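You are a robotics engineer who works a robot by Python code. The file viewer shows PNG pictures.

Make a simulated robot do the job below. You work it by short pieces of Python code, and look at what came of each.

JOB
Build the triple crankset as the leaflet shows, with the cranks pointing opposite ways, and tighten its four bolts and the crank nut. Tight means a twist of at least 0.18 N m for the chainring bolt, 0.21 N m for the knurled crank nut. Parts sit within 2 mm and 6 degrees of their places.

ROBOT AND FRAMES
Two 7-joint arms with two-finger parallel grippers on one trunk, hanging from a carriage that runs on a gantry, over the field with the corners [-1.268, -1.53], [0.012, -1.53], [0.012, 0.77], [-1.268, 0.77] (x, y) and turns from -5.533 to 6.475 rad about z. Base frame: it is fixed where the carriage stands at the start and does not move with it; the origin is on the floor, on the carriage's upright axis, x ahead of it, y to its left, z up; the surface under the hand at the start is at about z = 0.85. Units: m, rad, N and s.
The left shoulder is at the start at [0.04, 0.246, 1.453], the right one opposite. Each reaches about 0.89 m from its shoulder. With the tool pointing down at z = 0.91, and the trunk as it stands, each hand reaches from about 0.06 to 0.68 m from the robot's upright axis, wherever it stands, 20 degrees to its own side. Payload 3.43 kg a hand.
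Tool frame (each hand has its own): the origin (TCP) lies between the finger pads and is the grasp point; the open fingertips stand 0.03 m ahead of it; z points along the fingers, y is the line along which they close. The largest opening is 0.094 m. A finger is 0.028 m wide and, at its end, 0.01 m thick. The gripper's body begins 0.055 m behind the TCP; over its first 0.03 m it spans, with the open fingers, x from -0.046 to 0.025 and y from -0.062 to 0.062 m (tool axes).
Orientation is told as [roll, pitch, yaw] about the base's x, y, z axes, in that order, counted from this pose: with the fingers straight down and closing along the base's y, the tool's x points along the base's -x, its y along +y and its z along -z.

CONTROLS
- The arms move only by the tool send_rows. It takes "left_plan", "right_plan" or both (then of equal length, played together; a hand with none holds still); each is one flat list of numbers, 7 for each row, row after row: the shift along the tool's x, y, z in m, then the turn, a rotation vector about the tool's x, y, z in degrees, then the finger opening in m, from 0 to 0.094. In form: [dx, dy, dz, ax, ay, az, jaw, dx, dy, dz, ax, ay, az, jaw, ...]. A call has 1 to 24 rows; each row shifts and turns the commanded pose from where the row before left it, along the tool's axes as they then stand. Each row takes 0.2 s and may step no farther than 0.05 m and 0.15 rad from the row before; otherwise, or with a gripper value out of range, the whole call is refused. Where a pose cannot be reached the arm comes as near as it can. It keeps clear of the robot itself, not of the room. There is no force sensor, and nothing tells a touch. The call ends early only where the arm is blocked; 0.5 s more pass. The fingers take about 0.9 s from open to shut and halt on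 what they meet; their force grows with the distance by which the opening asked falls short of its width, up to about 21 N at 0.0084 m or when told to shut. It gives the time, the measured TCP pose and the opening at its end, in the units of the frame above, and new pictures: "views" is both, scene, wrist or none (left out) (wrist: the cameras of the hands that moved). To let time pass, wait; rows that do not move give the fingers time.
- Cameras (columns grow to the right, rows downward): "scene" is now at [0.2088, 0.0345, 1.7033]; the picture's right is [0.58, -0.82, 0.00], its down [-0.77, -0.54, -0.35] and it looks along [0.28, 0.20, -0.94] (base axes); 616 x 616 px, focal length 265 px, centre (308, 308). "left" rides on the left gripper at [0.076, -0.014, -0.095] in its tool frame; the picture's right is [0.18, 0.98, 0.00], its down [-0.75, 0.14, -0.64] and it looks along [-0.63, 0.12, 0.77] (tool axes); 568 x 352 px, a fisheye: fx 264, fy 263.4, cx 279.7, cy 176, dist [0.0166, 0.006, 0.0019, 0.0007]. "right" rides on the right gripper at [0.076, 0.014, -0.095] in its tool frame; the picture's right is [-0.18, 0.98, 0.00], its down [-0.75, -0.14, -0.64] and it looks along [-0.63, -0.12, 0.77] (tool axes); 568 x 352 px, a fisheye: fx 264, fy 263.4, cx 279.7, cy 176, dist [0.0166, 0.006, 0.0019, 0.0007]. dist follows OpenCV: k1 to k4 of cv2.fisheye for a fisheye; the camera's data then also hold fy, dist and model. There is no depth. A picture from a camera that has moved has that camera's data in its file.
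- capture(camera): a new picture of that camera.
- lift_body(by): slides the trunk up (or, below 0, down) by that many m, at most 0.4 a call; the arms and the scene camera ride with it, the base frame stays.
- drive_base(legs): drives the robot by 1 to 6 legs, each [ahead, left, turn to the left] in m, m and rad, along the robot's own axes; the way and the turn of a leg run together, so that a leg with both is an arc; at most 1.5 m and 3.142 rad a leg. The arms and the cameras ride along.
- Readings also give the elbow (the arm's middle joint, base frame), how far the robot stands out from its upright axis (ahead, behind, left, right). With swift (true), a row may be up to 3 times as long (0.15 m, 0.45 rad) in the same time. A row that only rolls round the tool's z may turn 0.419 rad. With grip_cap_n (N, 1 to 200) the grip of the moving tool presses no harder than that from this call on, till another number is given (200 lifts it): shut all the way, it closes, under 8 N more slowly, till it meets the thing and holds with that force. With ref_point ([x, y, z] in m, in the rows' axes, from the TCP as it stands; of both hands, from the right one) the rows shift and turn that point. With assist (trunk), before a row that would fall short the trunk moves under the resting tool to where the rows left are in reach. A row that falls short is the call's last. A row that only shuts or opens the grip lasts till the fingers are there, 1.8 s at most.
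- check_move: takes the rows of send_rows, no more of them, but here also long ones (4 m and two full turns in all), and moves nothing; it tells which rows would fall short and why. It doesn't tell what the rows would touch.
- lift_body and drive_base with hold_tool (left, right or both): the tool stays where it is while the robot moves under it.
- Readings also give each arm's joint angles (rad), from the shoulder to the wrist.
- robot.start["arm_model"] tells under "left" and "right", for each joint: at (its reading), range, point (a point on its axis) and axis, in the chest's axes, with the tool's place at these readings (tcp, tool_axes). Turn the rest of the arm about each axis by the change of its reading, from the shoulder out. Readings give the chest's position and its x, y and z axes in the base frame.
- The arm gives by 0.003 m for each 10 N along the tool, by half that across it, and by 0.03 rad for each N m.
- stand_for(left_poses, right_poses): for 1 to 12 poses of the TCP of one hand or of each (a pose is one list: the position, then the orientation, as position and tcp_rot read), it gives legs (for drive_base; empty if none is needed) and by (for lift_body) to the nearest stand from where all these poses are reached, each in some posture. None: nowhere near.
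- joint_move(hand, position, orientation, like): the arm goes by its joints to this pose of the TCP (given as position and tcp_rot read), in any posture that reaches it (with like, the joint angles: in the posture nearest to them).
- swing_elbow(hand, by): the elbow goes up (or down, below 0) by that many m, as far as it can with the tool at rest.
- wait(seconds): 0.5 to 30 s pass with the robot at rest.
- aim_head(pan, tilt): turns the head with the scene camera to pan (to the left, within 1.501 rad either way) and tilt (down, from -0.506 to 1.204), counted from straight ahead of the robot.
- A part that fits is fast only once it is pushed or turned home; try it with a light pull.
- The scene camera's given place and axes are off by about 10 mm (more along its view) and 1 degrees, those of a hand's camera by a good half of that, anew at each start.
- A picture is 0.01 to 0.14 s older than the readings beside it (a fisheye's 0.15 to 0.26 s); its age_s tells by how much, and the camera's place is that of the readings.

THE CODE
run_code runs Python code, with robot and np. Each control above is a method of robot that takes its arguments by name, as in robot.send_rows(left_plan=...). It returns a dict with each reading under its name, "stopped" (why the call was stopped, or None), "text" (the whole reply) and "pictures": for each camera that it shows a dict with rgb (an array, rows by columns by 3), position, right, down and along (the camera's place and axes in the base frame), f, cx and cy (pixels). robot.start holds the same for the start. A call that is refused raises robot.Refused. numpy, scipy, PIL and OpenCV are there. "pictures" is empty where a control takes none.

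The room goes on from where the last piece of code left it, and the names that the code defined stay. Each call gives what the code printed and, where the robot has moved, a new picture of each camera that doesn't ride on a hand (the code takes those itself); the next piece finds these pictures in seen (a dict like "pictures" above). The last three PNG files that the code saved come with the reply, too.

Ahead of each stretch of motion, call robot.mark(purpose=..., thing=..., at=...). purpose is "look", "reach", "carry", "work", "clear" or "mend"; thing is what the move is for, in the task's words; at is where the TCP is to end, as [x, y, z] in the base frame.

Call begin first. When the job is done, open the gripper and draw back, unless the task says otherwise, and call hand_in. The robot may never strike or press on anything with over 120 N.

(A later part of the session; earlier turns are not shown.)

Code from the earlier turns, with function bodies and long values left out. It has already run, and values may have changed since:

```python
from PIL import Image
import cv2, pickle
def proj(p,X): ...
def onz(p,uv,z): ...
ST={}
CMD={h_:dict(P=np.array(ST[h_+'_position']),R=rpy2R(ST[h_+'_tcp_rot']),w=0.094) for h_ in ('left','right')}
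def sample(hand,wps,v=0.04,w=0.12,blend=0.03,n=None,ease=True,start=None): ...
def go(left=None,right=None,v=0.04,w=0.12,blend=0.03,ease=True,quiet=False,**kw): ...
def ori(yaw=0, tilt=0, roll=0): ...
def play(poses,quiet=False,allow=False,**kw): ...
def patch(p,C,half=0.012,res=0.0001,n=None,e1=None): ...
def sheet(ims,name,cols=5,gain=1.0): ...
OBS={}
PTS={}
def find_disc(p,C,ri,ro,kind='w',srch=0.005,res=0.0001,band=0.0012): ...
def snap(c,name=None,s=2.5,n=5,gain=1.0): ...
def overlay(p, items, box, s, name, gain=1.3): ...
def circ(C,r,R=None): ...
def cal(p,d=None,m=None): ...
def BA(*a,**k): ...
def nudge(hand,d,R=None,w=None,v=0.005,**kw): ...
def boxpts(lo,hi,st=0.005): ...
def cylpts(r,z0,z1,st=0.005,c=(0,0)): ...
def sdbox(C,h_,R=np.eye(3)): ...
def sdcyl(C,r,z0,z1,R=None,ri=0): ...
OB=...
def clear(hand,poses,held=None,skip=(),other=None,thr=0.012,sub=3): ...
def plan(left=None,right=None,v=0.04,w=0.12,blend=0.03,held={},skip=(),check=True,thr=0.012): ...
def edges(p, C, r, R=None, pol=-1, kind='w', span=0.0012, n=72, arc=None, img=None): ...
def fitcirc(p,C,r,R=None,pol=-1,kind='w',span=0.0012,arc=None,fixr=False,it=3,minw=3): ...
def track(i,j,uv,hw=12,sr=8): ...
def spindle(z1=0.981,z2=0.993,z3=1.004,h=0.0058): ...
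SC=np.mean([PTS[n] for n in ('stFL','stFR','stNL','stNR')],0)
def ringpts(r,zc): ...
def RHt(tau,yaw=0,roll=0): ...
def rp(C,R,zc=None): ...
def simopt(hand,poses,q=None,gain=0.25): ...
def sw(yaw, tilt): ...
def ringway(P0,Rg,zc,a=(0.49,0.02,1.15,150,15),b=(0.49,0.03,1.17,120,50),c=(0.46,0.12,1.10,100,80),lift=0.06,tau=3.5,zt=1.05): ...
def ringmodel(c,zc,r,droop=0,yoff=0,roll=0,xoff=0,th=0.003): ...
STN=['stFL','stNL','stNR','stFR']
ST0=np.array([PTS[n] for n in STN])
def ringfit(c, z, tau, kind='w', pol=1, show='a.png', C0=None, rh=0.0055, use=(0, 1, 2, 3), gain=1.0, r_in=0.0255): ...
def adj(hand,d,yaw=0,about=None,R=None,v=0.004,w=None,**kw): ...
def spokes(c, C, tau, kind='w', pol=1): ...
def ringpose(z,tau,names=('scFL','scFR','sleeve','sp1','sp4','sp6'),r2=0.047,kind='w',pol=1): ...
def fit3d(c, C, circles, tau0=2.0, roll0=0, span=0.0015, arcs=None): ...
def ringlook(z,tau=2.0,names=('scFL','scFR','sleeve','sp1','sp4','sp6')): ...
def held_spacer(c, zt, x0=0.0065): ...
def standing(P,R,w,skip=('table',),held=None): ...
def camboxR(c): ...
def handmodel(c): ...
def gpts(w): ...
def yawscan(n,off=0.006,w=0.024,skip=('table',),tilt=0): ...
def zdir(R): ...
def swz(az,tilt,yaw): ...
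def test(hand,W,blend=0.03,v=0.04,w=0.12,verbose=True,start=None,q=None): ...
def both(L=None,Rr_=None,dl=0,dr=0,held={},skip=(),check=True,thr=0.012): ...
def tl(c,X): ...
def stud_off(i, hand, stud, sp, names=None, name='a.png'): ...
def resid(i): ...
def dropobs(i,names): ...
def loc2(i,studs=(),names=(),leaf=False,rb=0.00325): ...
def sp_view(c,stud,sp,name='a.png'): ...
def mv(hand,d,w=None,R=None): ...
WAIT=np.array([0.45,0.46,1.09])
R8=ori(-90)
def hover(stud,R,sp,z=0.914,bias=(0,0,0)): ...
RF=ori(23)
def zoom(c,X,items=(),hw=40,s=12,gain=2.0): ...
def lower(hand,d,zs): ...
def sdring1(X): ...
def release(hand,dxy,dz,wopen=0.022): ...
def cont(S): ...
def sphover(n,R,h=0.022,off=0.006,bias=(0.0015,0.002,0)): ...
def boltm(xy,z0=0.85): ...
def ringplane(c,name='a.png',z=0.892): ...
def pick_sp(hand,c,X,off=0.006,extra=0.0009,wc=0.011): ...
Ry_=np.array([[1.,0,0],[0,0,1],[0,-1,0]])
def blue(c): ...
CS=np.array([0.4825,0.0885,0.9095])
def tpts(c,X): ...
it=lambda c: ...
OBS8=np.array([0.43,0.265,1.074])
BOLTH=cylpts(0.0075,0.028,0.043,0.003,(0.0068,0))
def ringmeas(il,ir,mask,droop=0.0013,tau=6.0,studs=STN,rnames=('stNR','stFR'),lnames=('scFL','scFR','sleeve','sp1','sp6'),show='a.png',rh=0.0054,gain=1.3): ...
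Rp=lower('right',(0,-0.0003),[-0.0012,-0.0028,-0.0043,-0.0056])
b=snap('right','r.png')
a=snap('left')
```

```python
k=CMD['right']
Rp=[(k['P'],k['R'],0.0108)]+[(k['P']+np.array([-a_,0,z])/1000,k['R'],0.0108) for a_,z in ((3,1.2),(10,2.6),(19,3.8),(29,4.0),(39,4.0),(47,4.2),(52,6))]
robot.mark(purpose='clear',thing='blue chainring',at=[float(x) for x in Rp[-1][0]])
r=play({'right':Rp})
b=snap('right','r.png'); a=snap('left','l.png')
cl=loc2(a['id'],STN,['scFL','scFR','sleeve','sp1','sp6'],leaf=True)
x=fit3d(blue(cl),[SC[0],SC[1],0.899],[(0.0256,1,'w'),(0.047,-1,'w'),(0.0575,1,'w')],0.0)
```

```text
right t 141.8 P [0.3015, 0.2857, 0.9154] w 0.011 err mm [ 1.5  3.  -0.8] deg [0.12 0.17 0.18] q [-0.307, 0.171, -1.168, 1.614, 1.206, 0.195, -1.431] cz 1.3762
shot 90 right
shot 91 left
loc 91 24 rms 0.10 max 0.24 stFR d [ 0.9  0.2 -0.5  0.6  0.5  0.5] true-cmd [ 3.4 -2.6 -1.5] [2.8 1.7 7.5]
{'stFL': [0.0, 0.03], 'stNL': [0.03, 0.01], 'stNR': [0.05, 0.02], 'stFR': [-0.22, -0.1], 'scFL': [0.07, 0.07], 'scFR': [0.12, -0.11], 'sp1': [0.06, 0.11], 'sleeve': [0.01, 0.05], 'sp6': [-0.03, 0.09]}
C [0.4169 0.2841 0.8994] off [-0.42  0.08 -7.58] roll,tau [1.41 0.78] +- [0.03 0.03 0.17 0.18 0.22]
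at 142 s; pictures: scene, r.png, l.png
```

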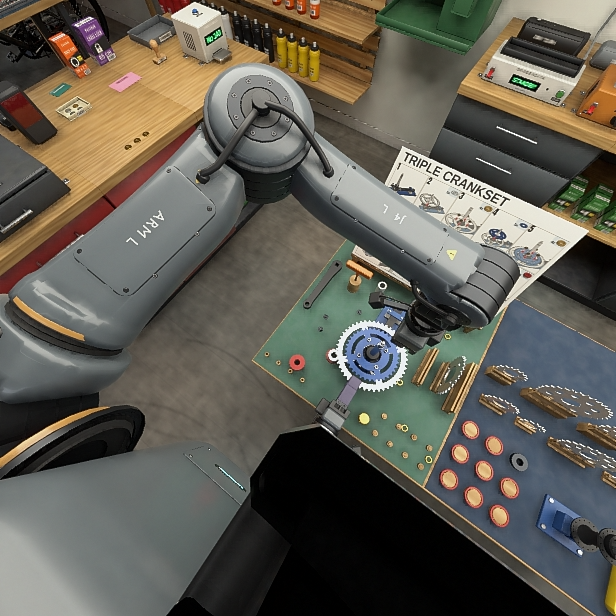

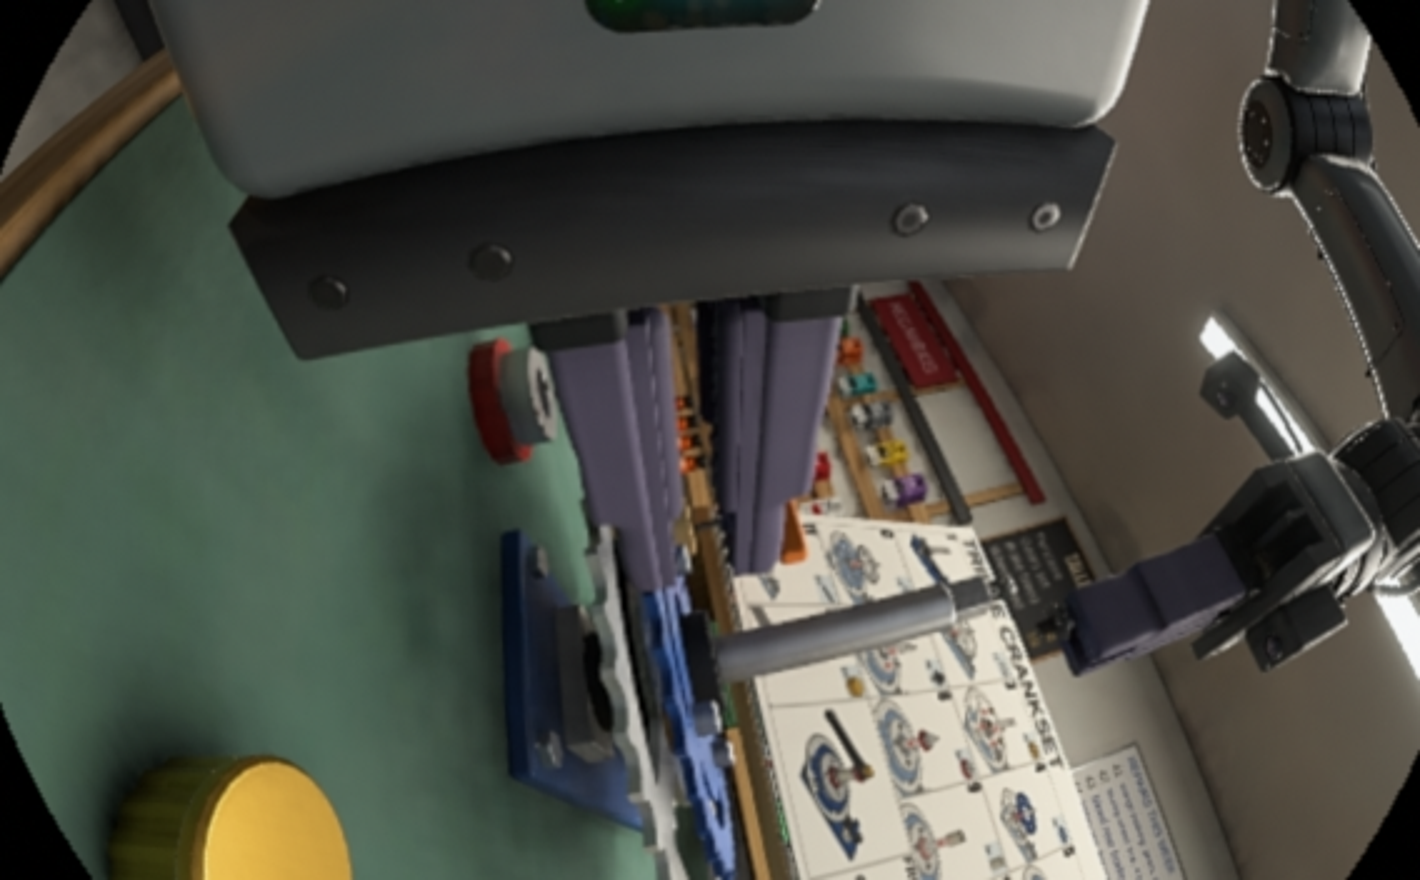

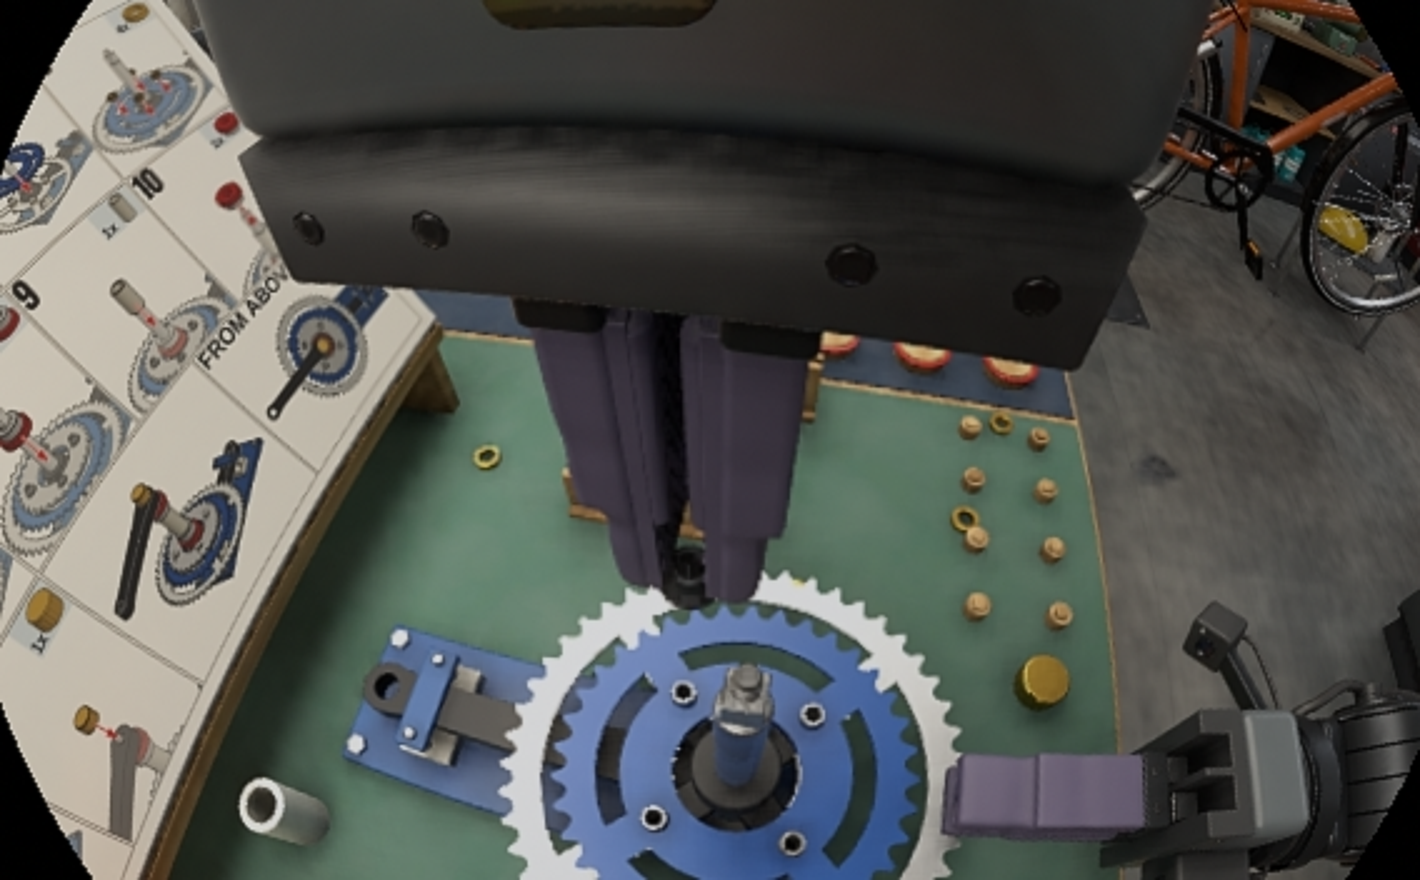

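```python
cr=loc2(90,[],[],leaf=True)
it=[(circ(np.r_[SC[:2],z],r_),col) for z,r_,col in ((0.899,0.0755,(255,255,0)),(0.896,0.0755,(255,0,0)),(0.892,0.0995,(0,255,0)))]+[(circ(s_,0.0048),(0,255,255)) for s_ in ST0]
im=np.hstack([overlay(cr,it,(580,520,780,880),8,None,1.4),overlay(cr,[],(580,520,780,880),8,None,1.4)]); Image.fromarray(im).save('a.png')
```

```text
loc 90 22 rms 0.06 max 0.11 L16 d [-0.6  0.7 -0.6 -0.3  0.1  1.2] true-cmd [ 0.8  3.8 -0.4] [3.  2.4 2.8]
{}
at 142 s; pictures: a.png
```

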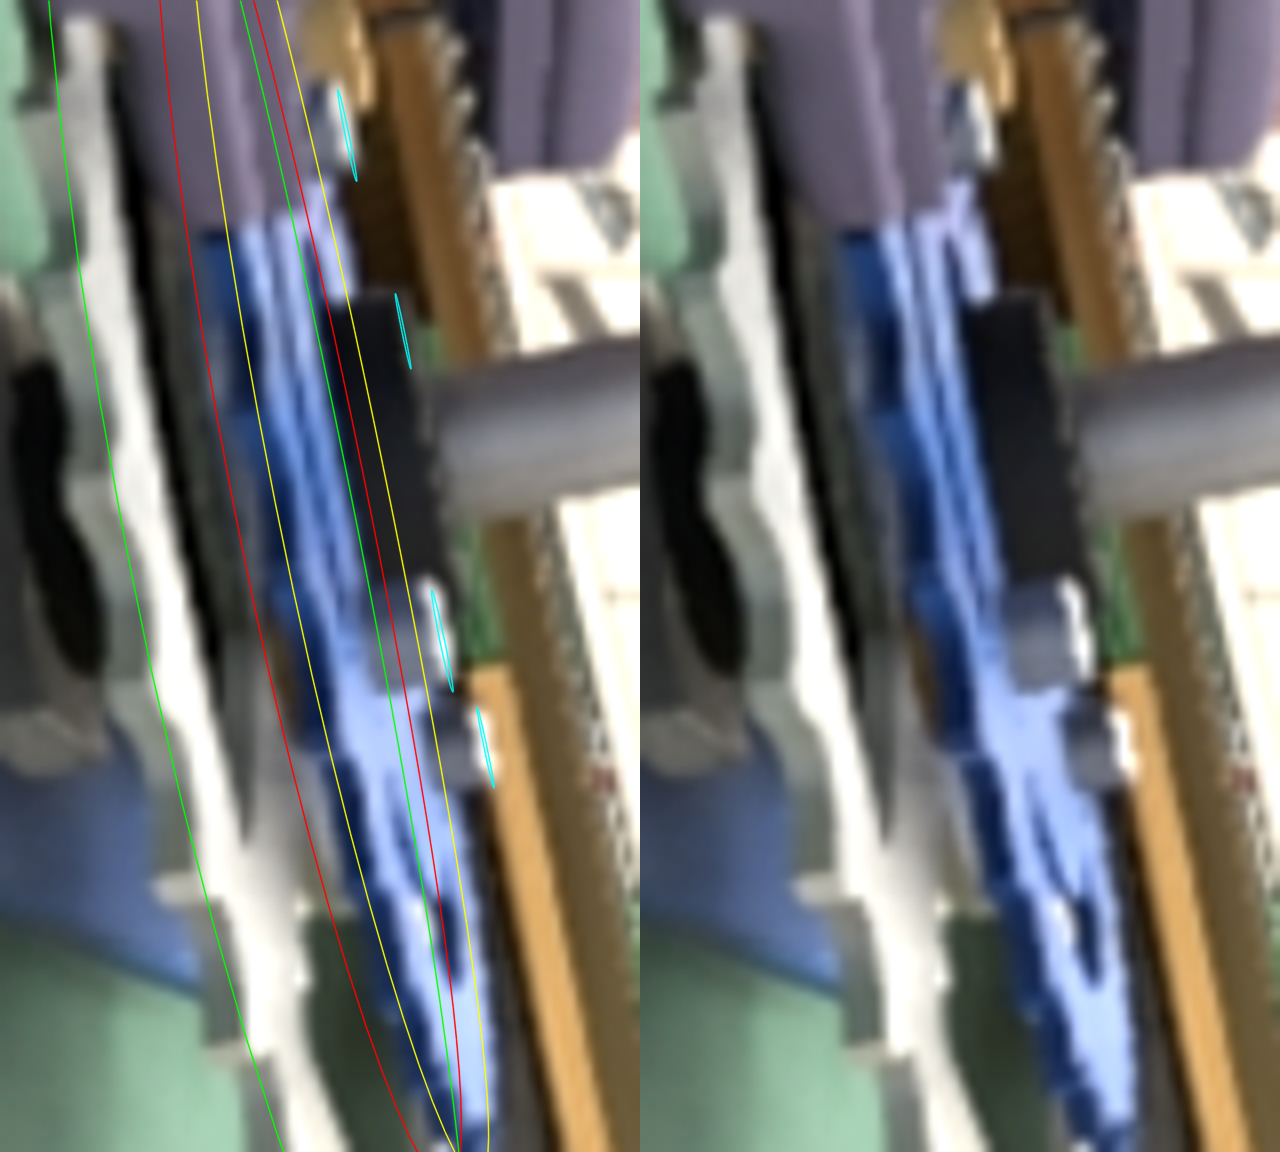

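```python
OB['ring2']=sdcyl(SC,0.0755,0.8968,0.8998,ri=0.0255)
LP=np.array([v for k_,v in PTS.items() if k_.startswith('L')]); m_=LP.mean(0); n_=np.linalg.svd(LP-m_)[2][-1]; print(m_,n_)
def lx(z): return m_[0]-(z-m_[2])*n_[2]/n_[0]
print([round(lx(z),4) for z in (0.91,0.915,0.92,0.935)])
def edge(x,z,y0=0.075,y1=0.5): return np.c_[np.full(60,x),np.linspace(y0,y1,60),np.full(60,z)]
it=[(edge(lx(0.915),0.915),(255,0,0)),(edge(0.642,0.906),(0,255,0)),(edge(0.642,0.912),(0,255,255))]
sheet([overlay(cal(56),it,(1080,0,1420,320),4.5,None,1.2),overlay(cal(73),it,(100,300,440,620),4.5,None,1.5),overlay(cal(76),it,(1080,560,1420,880),4.5,None,1.5),overlay(cal(91),it,(250,240,590,560),4.5,None,1.5)],'a.png',2)
```

```text
[0.7046 0.2771 1.0294] [ 0.8662  0.001  -0.4998]
[np.float64(0.6357), np.float64(0.6386), np.float64(0.6415), np.float64(0.6502)]
at 142 s; pictures: a.png
```

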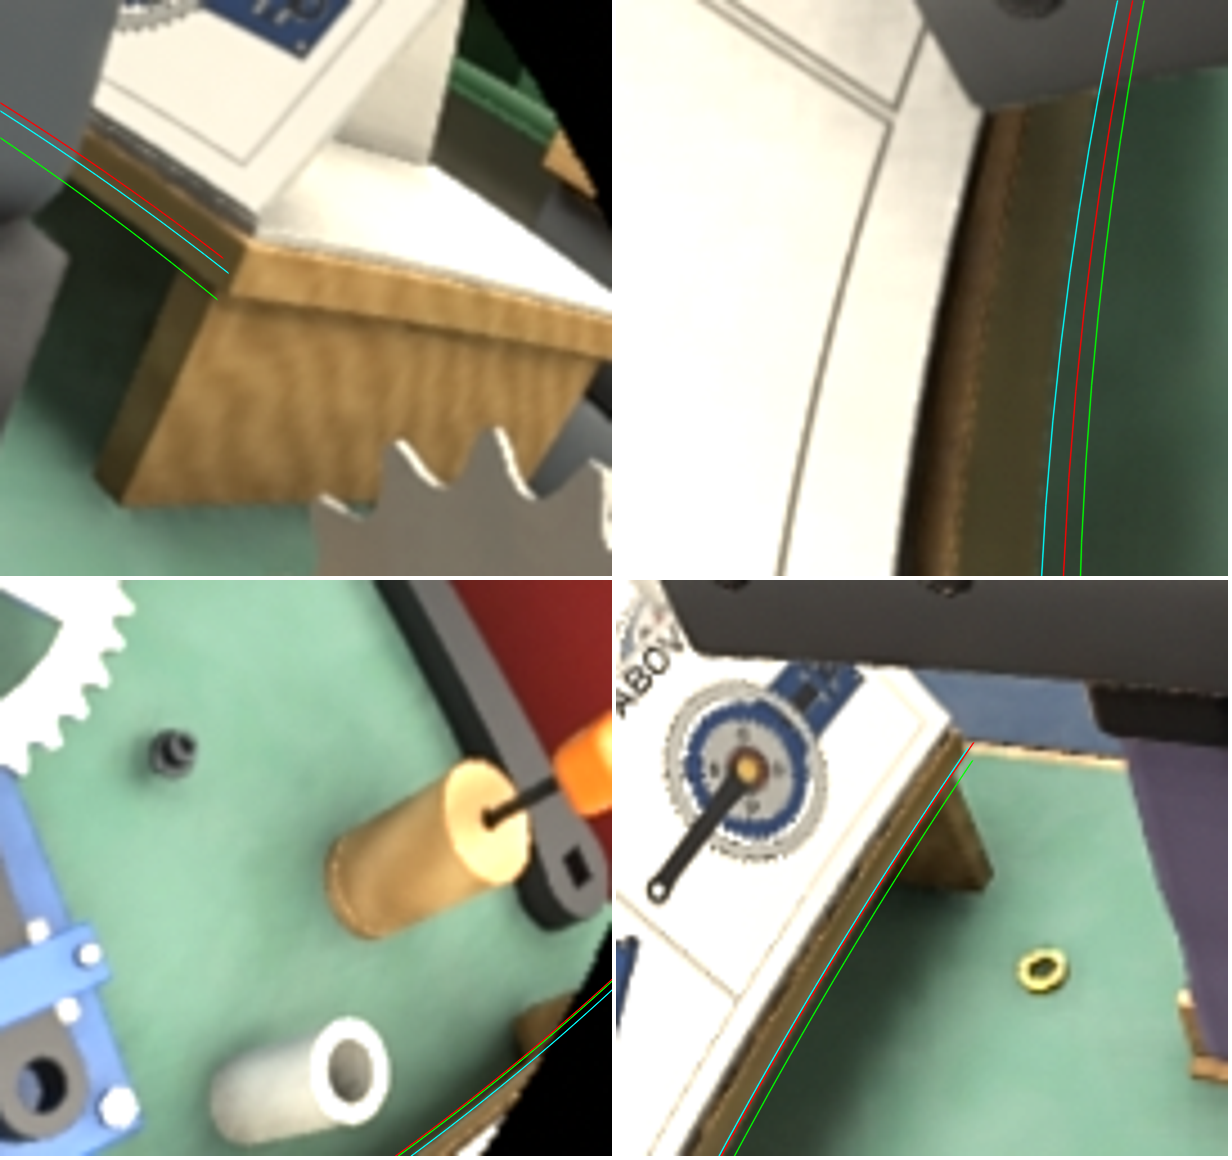

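```python
Rl=np.array([[0,-0.4998,0.8662],[-1,0,0],[0,-0.8662,-0.4998]]); Cl=np.array([lx(1.055),0.29,1.055])+0.005*np.array([0.8662,0,-0.4998])
OB['leaflet']=sdbox(Cl,np.array([0.215,0.156,0.005]),Rl)
OB['leafbase']=sdbox(np.array([0.70,0.29,0.914]),np.array([0.056,0.217,0.007]))
OB['legR']=sdbox(np.array([0.70,0.083,0.88]),np.array([0.054,0.008,0.03])); OB['legL']=sdbox(np.array([0.70,0.497,0.88]),np.array([0.054,0.008,0.03]))
OB['ringS']=sdcyl(CS,0.057,-0.0015,0.0015,Ry_); OB['nut']=sdcyl(np.array([0.2657,0.2102,0]),0.0142,0.85,0.865)
k=CMD['right']; R1=ori(90); G1=np.r_[PTS['sp1'][:2],0.8503]-R1@[0.006,0,0.03]+[-0.008,0,0]
print(standing(G1,R1,0.038)); H1=G1+[-0.001,-0.0015,0.022]
W=[((0.292,0.27,0.955),sw(92,84),0.011),((0.345,0.175,1.02),swz(27,75,97)),((0.42,0.075,1.06),swz(50,46,97)),((0.53,0.07,1.04),swz(60,14,93),0.038),(H1+[-0.002,-0.004,0.06],R1),(H1,R1)]
test('right',W,0.03)
SR=sample('right',W,0.04,0.12,0.03); SL=sample('left',[(OBS8+[0.003,0.03,0.012],R8),(WAIT,R8)],0.035,0.1,0.03); print(len(SR))
PS=both(SL,SR,held={'left':BOLTH},skip=('table',))
```

```text
(np.float64(0.005232191126804966), 'leaflet', np.str_('rail'))
q 21 end [ 1.11  0.25 -1.23  0.7  -1.35 -0.44  0.32] minmarg -0.10 at 16 maxstep 0.29 J7 [-1.52  0.6 ]
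o 21 end [ 1.39  0.24 -2.03  0.88 -1.07  0.17  0.73] minmarg 0.13 at 7 maxstep 0.34 J7 [-1.56  0.86]
o.1 21 end [ 1.33  0.25 -1.87  0.84 -1.15  0.06  0.63] minmarg 0.11 at 16 maxstep 0.29 J7 [-1.55  0.67]
21
left 21 rows; near: {}
right 21 rows; near: {'leaflet': (0.0066, 'finger', 21), 'leafbase': (0.0088, 'finger', 21)}
every row is in reach
at 142 s; pictures: scene
```

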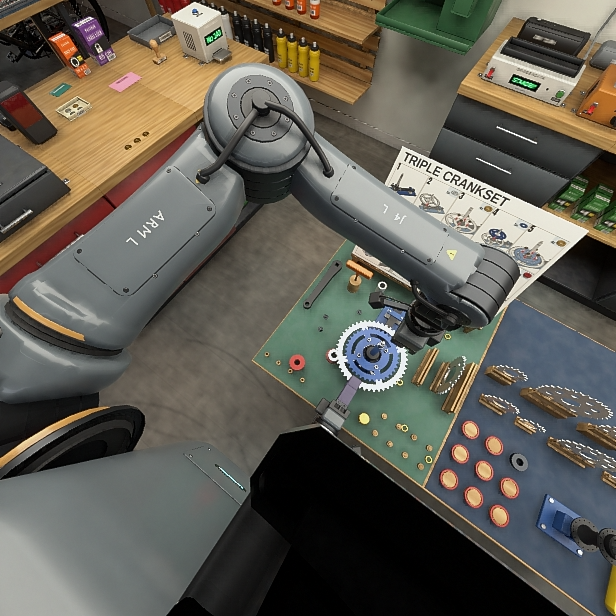

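```python
robot.mark(purpose='reach',thing='spacer beside the leaflet stand',at=[float(x) for x in H1])
r=play(PS)
b=snap('right','r.png'); cr=loc2(b['id'],[],[],leaf=True)
f=find_disc(cr,PTS['sp1'],0.0056,0.0084,'brass',0.006); print('tool',tl(cr,f[0])*1000, cr['P'],f[0])
```

```text
left t 146.6 P [0.4525, 0.4579, 1.0891] w 0.008 err mm [ 2.5 -2.1 -0.9] deg [0.11 0.06 0.39] q [1.894, 0.513, -2.053, 1.901, -1.185, 0.168, 1.354] cz 1.3736
right t 146.6 P [0.5989, 0.1287, 0.9079] w 0.0383 err mm [1.6 2.1 5.6] deg [-0.06 -0.06  0.24] q [1.272, 0.262, -1.684, 0.792, -1.232, -0.075, 0.534] cz 1.3736
shot 92 right
loc 92 2 rms 0.58 max 0.74 L35 d [ 0.7  0.  -0.7  0.2  0.5  0.1] true-cmd [2.5 2.3 5.1] [-1.3 -0.1  3.8]
{}
tool [ 6.6721 -6.5847 53.2911] [0.5998 0.1289 0.9074] [0.6064 0.1222 0.8541]
at 147 s; pictures: scene, r.png
```

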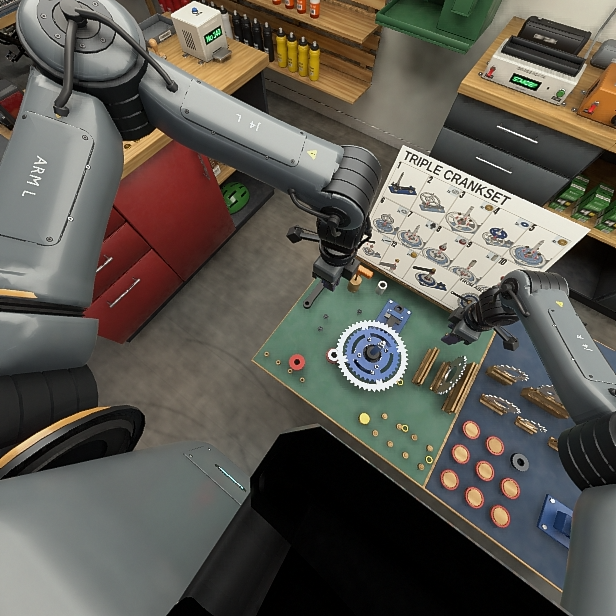

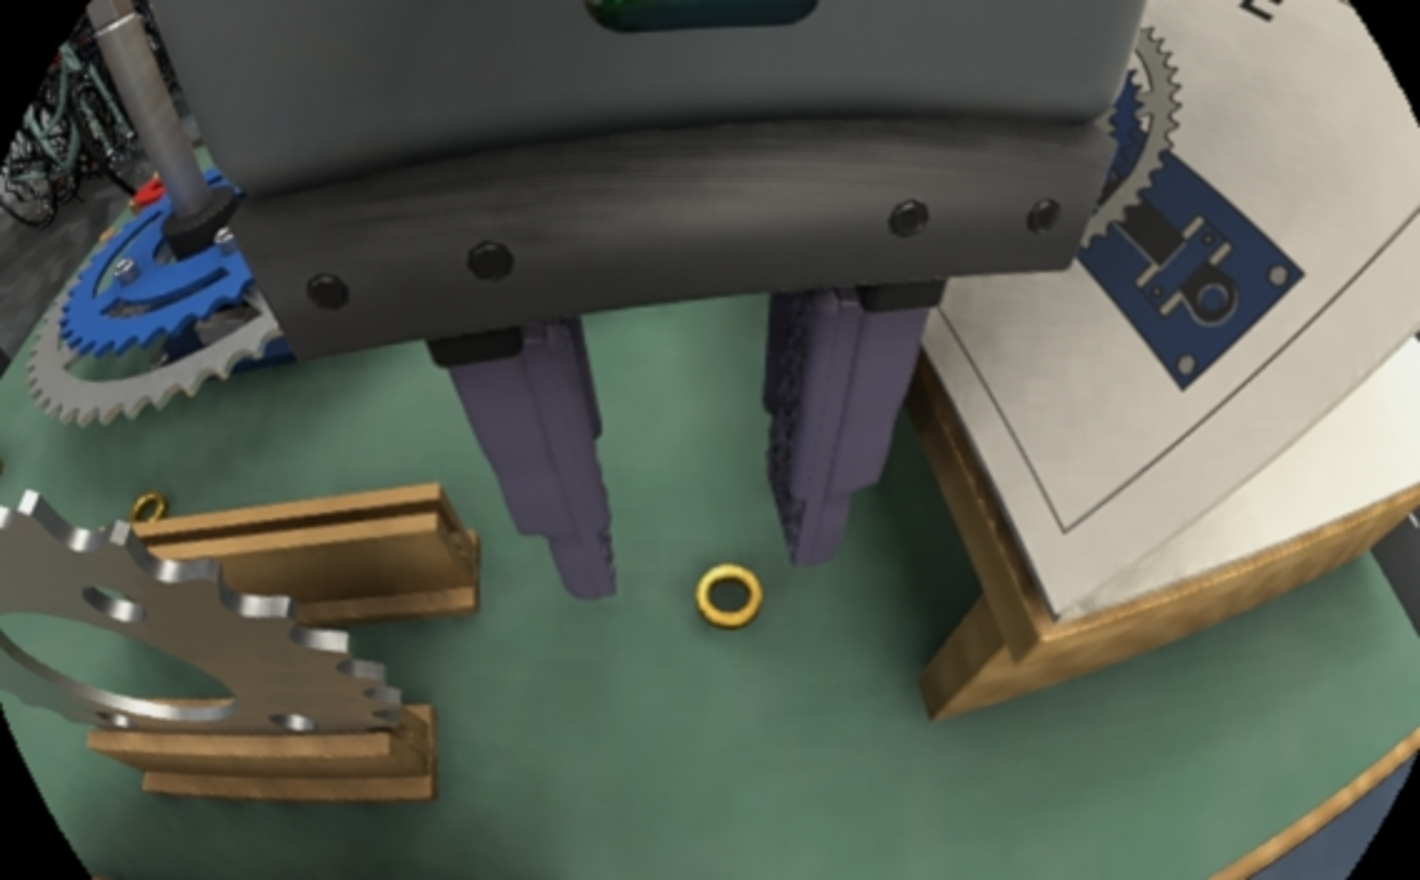

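```python
k=CMD['right']; P=k['P']+[-0.0015,-0.0006,-0.024]
robot.mark(purpose='reach',thing='spacer beside the leaflet stand',at=[float(x) for x in P])
r=go(right=[(P,None,None)],v=0.01)
b=snap('right','r.png'); cr=loc2(b['id'],[],['sp1'],leaf=True)
f=find_disc(cr,PTS['sp1'],0.0056,0.0084,'brass',0.006); print('tool',tl(cr,f[0])*1000, cr['P'],f[0],fitcirc(cr,f[0],0.0083,None,-1,'brass',0.001)[1])
```

```text
right t 147.9 P [0.5968, 0.1285, 0.8809] w 0.0383 err mm [1.  2.5 2.6] deg [-0.06 -0.06  0.24] q [1.23, 0.223, -1.703, 0.707, -1.183, -0.063, 0.494] cz 1.3736
shot 93 right
loc 93 1 rms 0.00 max 0.00 sp1 d [ 0. -0. -0. -0.  0. -0.] true-cmd [1.8 2.7 3. ] [-1.3 -1.4  2.7]
{'sp1': [-0.0, -0.0]}
tool [ 6.5893 -8.6688 27.1364] [0.5976 0.1287 0.8813] [0.6063 0.1221 0.8541] 0.008334089676524926
at 148 s; pictures: scene, r.png
```

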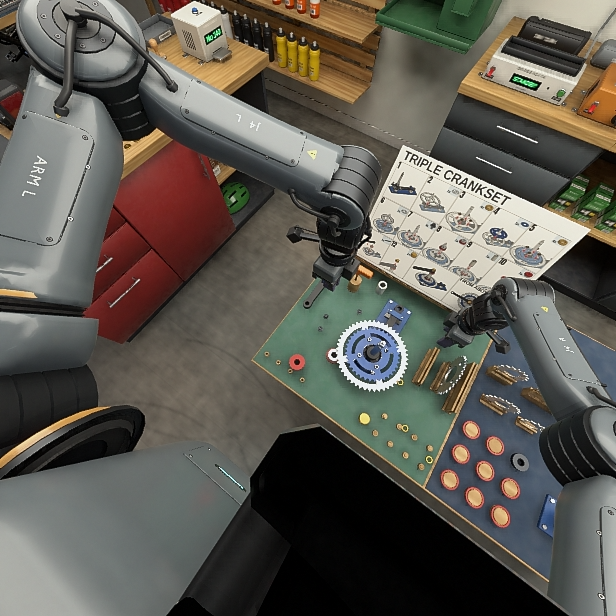

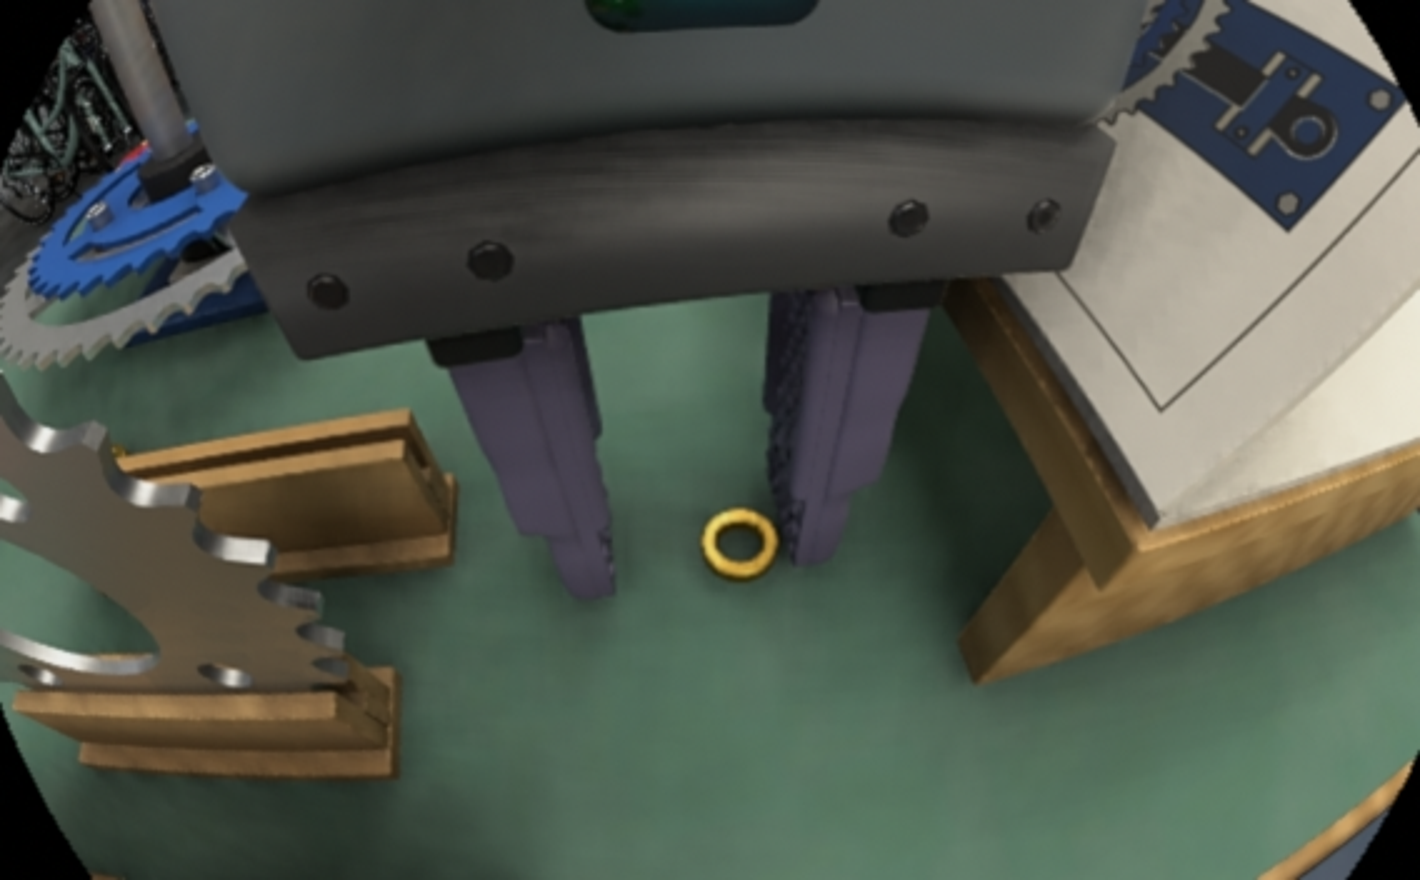

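```python
k=CMD['right']; P=k['P']+[0,0,-0.0005]
robot.mark(purpose='reach',thing='spacer beside the leaflet stand: grip',at=[float(x) for x in P])
r=play({'right':[(P,k['R'],0.033),(P,k['R'],0.022),(P,k['R'],0.011)]})
b=snap('right','r.png'); cr=loc2(b['id'],[],[],leaf=False); print(cr['P']); SPR=held_spacer(cr,0.0265,0.006)
```

```text
right t 149.1 P [0.5973, 0.1289, 0.8804] w 0.016 err mm [1.5 2.9 2.6] deg [ 0.06 -0.06  0.24] q [1.23, 0.218, -1.705, 0.698, -1.183, -0.059, 0.49] cz 1.3736
shot 94 right
no features
{}
[0.5975 0.1292 0.8803]
disc [ 5.92  0.32 26.5 ] inner [ 5.84  0.34 26.5 ] 5.55 outer [ 5.75  0.29 26.5 ] 8.25
at 149 s; pictures: scene, r.png
```

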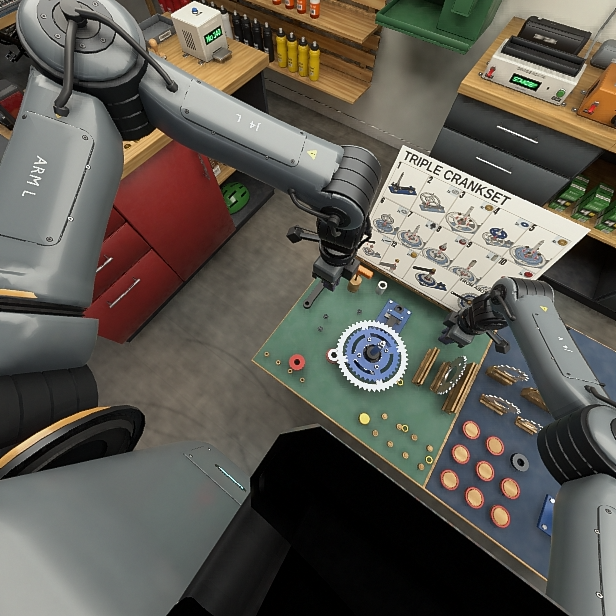

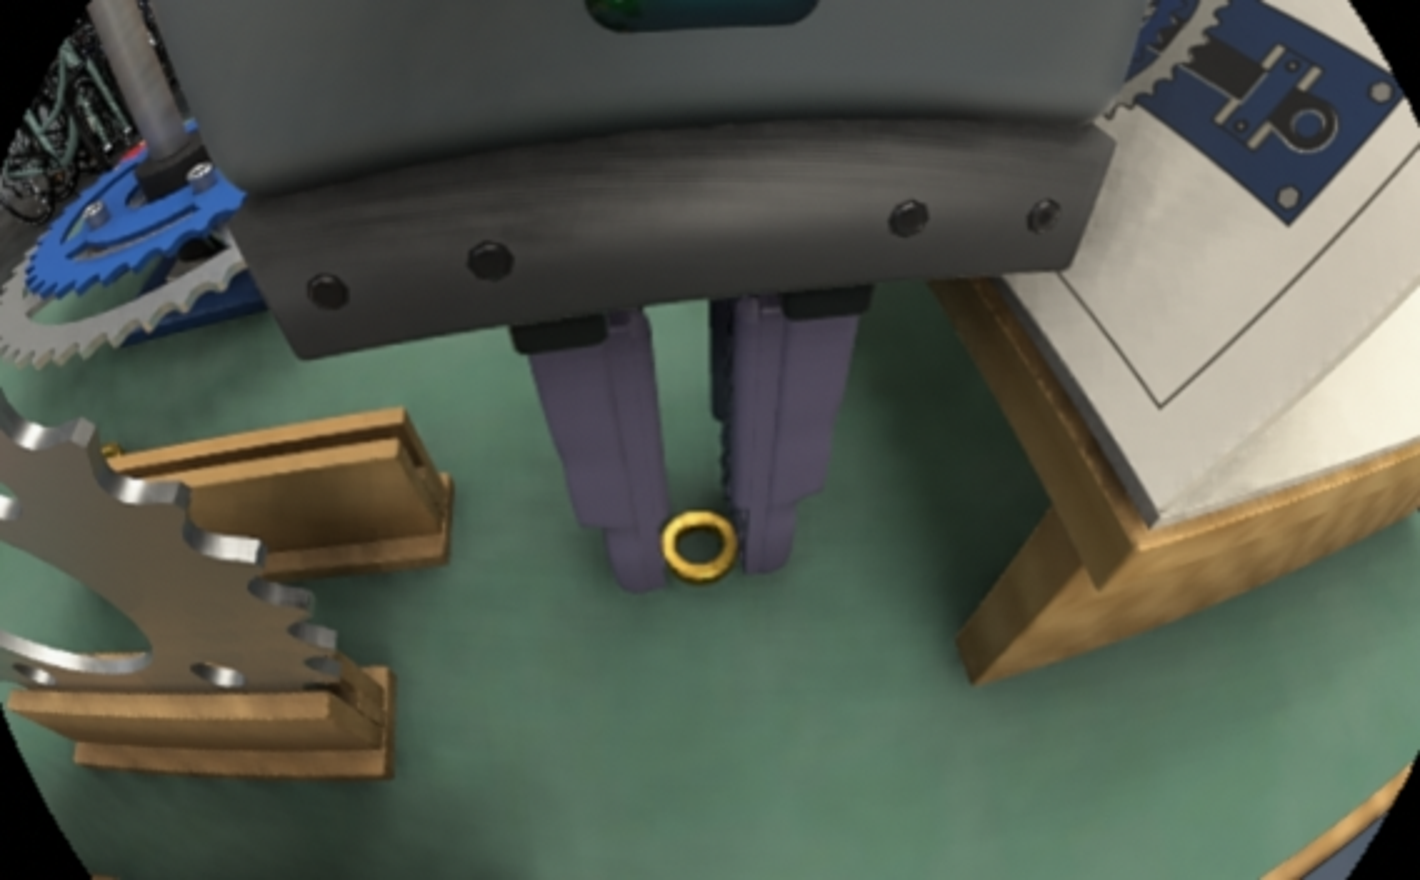

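```python
SPR=np.array([0.0058,0.0003,0.0264]); k=CMD['right']; HF=hover('stFL',RF,SPR,bias=(0.0015,0.0026,0.0005))
SR=sample('right',[(k['P']+[-0.003,0,0.045],k['R']),((0.555,0.19,1.005),ori(66)),(HF+[0.012,-0.003,0.075],ori(25)),(HF+[0,0,0.04],RF),(HF,RF)],0.038,0.13,0.04)
PS=both(None,SR,skip=('table',))
```

```text
right 13 rows; near: {'leaflet': (0.0103, 'rail', 1), 'thread': (0.0088, 'housing', 13), 'spindle': (0.0051, 'rail', 13), 'stFL': (0.0019, 'tip', 13), 'hub': (0.0076, 'tip', 13), 'ring2': (0.0101, 'tip', 13)}
every row is in reach
at 149 s; pictures: scene
```

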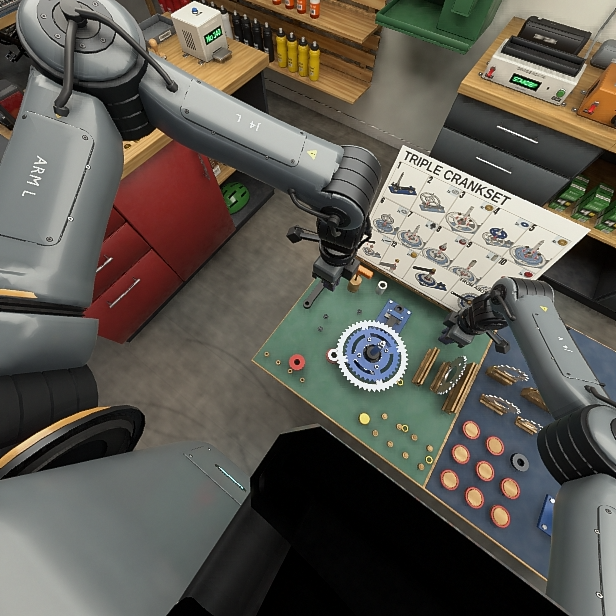

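```python
def place_sp(PS,stud,label,sp,zend=0.0062):
    robot.mark(purpose='carry',thing='spacer onto the '+label+' stud',at=[float(x) for x in PS['right'][-1][0]-[0,0,0.009]])
    play(PS)
    others=[n for n in STN if n!=stud]
    b=snap('right','r.png'); c=loc2(b['id'],others,[]); held_spacer(c,sp[2],sp[0]); d=sp_view(c,stud,sp,'b.png')
    res=max(np.linalg.norm(proj(c,PTS[n])[0]-OBS[n][b['id']]) for n in others)
    if np.linalg.norm(d[:2])>0.004 or res>0.7 or not 0.0045<-d[2]<0.011 or not 0.0152<ST['right_width']<0.017: print('NOT LOWERED'); return c,d
    gap=-d[2]-0.004
    play({'right':lower('right',d*0.85,[-0.0005,-(gap-0.0008),-(gap+0.001),-(gap+0.0035),-(gap+zend)])})
    b=snap('right'); c=loc2(b['id'],others,[]); d=sp_view(c,stud,sp); return c,d
cr,dR=place_sp(PS,'stFL','far left',SPR)
```

```text
right t 152.1 P [0.4501, 0.3111, 0.9415] w 0.016 err mm [2.  0.8 1.6] deg [ 0.18 -0.42  0.2 ] q [1.473, 0.098, -1.972, 1.459, -1.148, -0.058, 2.541] cz 1.3712
shot 95 right
loc 95 3 rms 0.35 max 0.56 stNR d [-0.7 -0.8  1.  -0.3  0.5 -0.5] true-cmd [1.5 1.2 3.3] [ 2.6 -6.2  2.9]
{'stNL': [0.15, 0.18], 'stNR': [-0.44, -0.36], 'stFR': [-0.01, -0.03]}
disc [ 5.85  0.36 26.4 ] inner [ 5.82  0.33 26.4 ] 5.68 outer [ 6.04  0.24 26.4 ] 8.37
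stud - spacer mm [-0.17  1.35 -9.78]
right t 153.3 P [0.4484, 0.3136, 0.931] w 0.016 err mm [0.5 2.2 3.1] deg [ 0.16 -0.37  0.2 ] q [1.45, 0.084, -1.981, 1.431, -1.136, -0.066, 2.527] cz 1.3713
shot 96 right
loc 96 3 rms 0.29 max 0.44 stNR d [ 0.4 -1.   0.5 -0.1  0.3  0. ] true-cmd [1.5 1.6 4. ] [ 2.  -4.9  2.3]
{'stNL': [-0.0, 0.21], 'stNR': [-0.33, -0.29], 'stFR': [0.11, -0.02]}
stud - spacer mm [-0.04 -0.17  1.46]
at 153 s; pictures: scene, r.png, b.png, a.png
```

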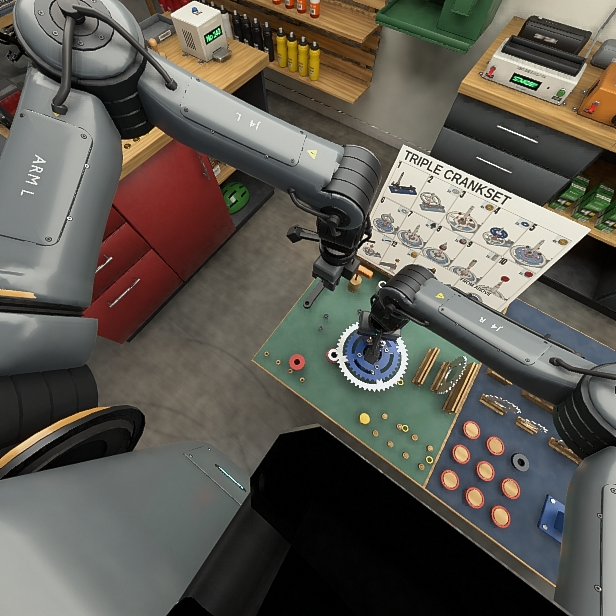

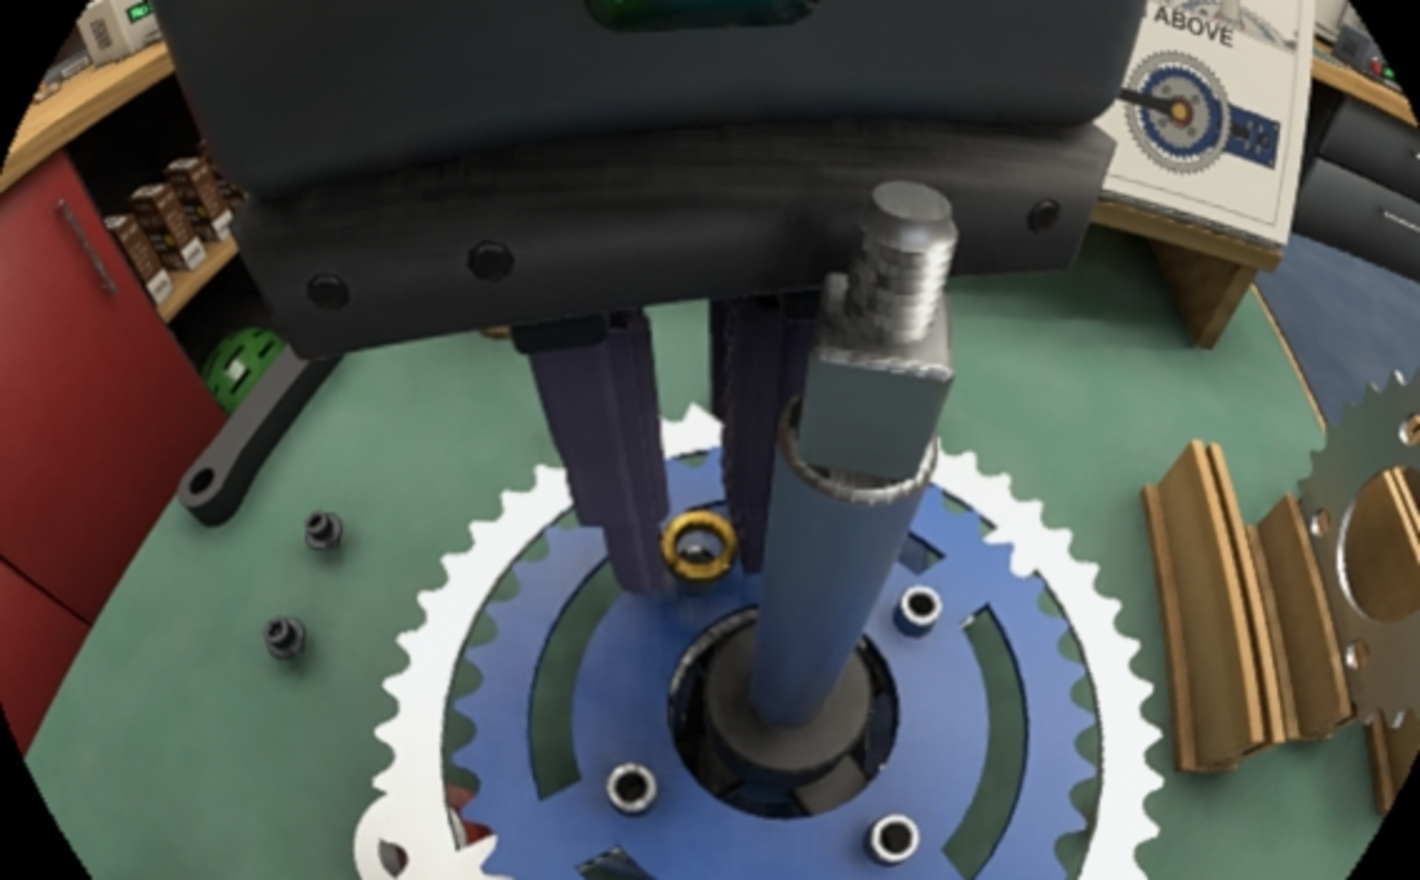

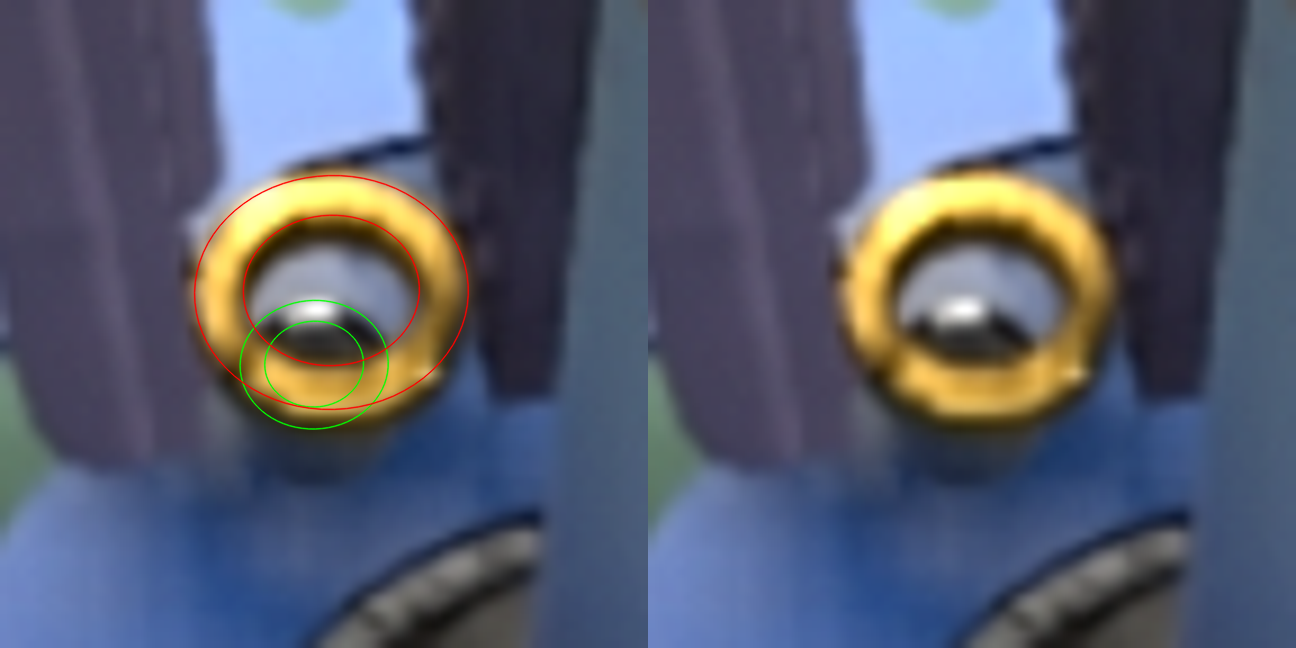

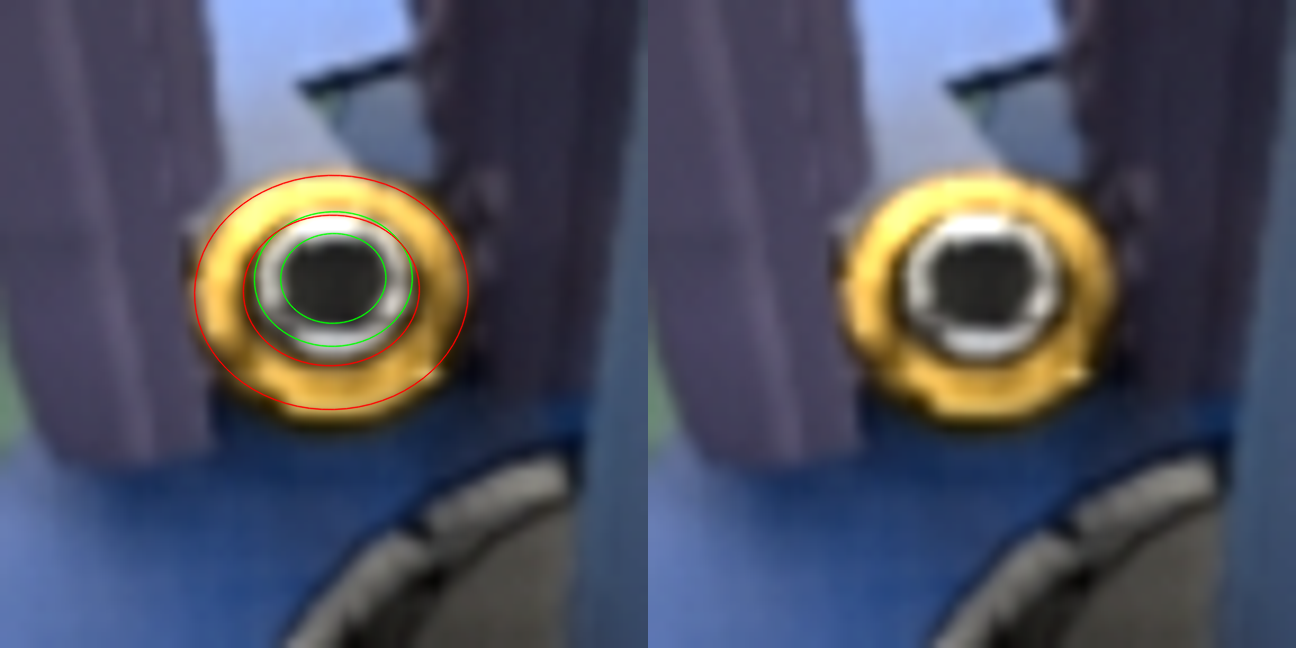

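```python
ims=[]
for i,C in ((65,(0.305,0.12)),(91,(0.305,0.12)),(56,(0.28,0.04)),(76,(0.28,0.04))):
    c=cal(i); im=patch(c,[*C,0.854],0.04,0.0002).copy()
    def dr(X,col):
        Y=onz(c,proj(c,X),0.854)-[*C,0.854]; cv2.polylines(im,[np.round((np.c_[-Y[:,1],-Y[:,0]]/0.0002+200)*16).astype(np.int32)],False,col,1,cv2.LINE_AA,4)
    for x in (0.2535,0.3035):
        for y in (0.044,0.087,0.130,0.173):
            dr(circ([x,y,0.85],0.0072),(0,255,255)); dr(circ([x,y,0.861],0.0072),(255,0,0))
    for n in ('sp5','sp6'): dr(circ(PTS[n],0.0084),(255,255,0))
    ims.append(im)
sheet(ims,'a.png',2)
for n in ('sp5','sp6','sp3'):
    for off in (0.004,0.006,0.009): yawscan(n,off,0.022)
```

```text
sp5 0.004  105:4(peg5,tip)
sp5 0.006  105:4(peg6,tip) 255:3(peg6,tip)
sp5 0.009  105:4(peg6,tip) 255:3(peg5,tip)
sp6 0.004  15:2(peg4,tip) 45:2(peg0,tip) 60:2(peg4,tip) 165:2(peg4,tip) 225:2(peg0,tip) 240:3(peg0,tip)
sp6 0.006  30:2(peg0,tip) 45:2(peg0,tip) 165:2(peg0,tip) 225:2(peg0,tip) 240:3(peg0,tip) 270:2(peg4,tip)
sp6 0.009  30:3(peg4,tip) 45:2(peg4,tip) 150:2(peg4,tip) 225:2(peg0,tip) 240:2(peg0,tip) 255:2(peg0,tip) 270:5(peg4,tip)
sp3 0.004 
sp3 0.006 
sp3 0.009  270:3(ring1,finger)
at 153 s; pictures: a.png
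```

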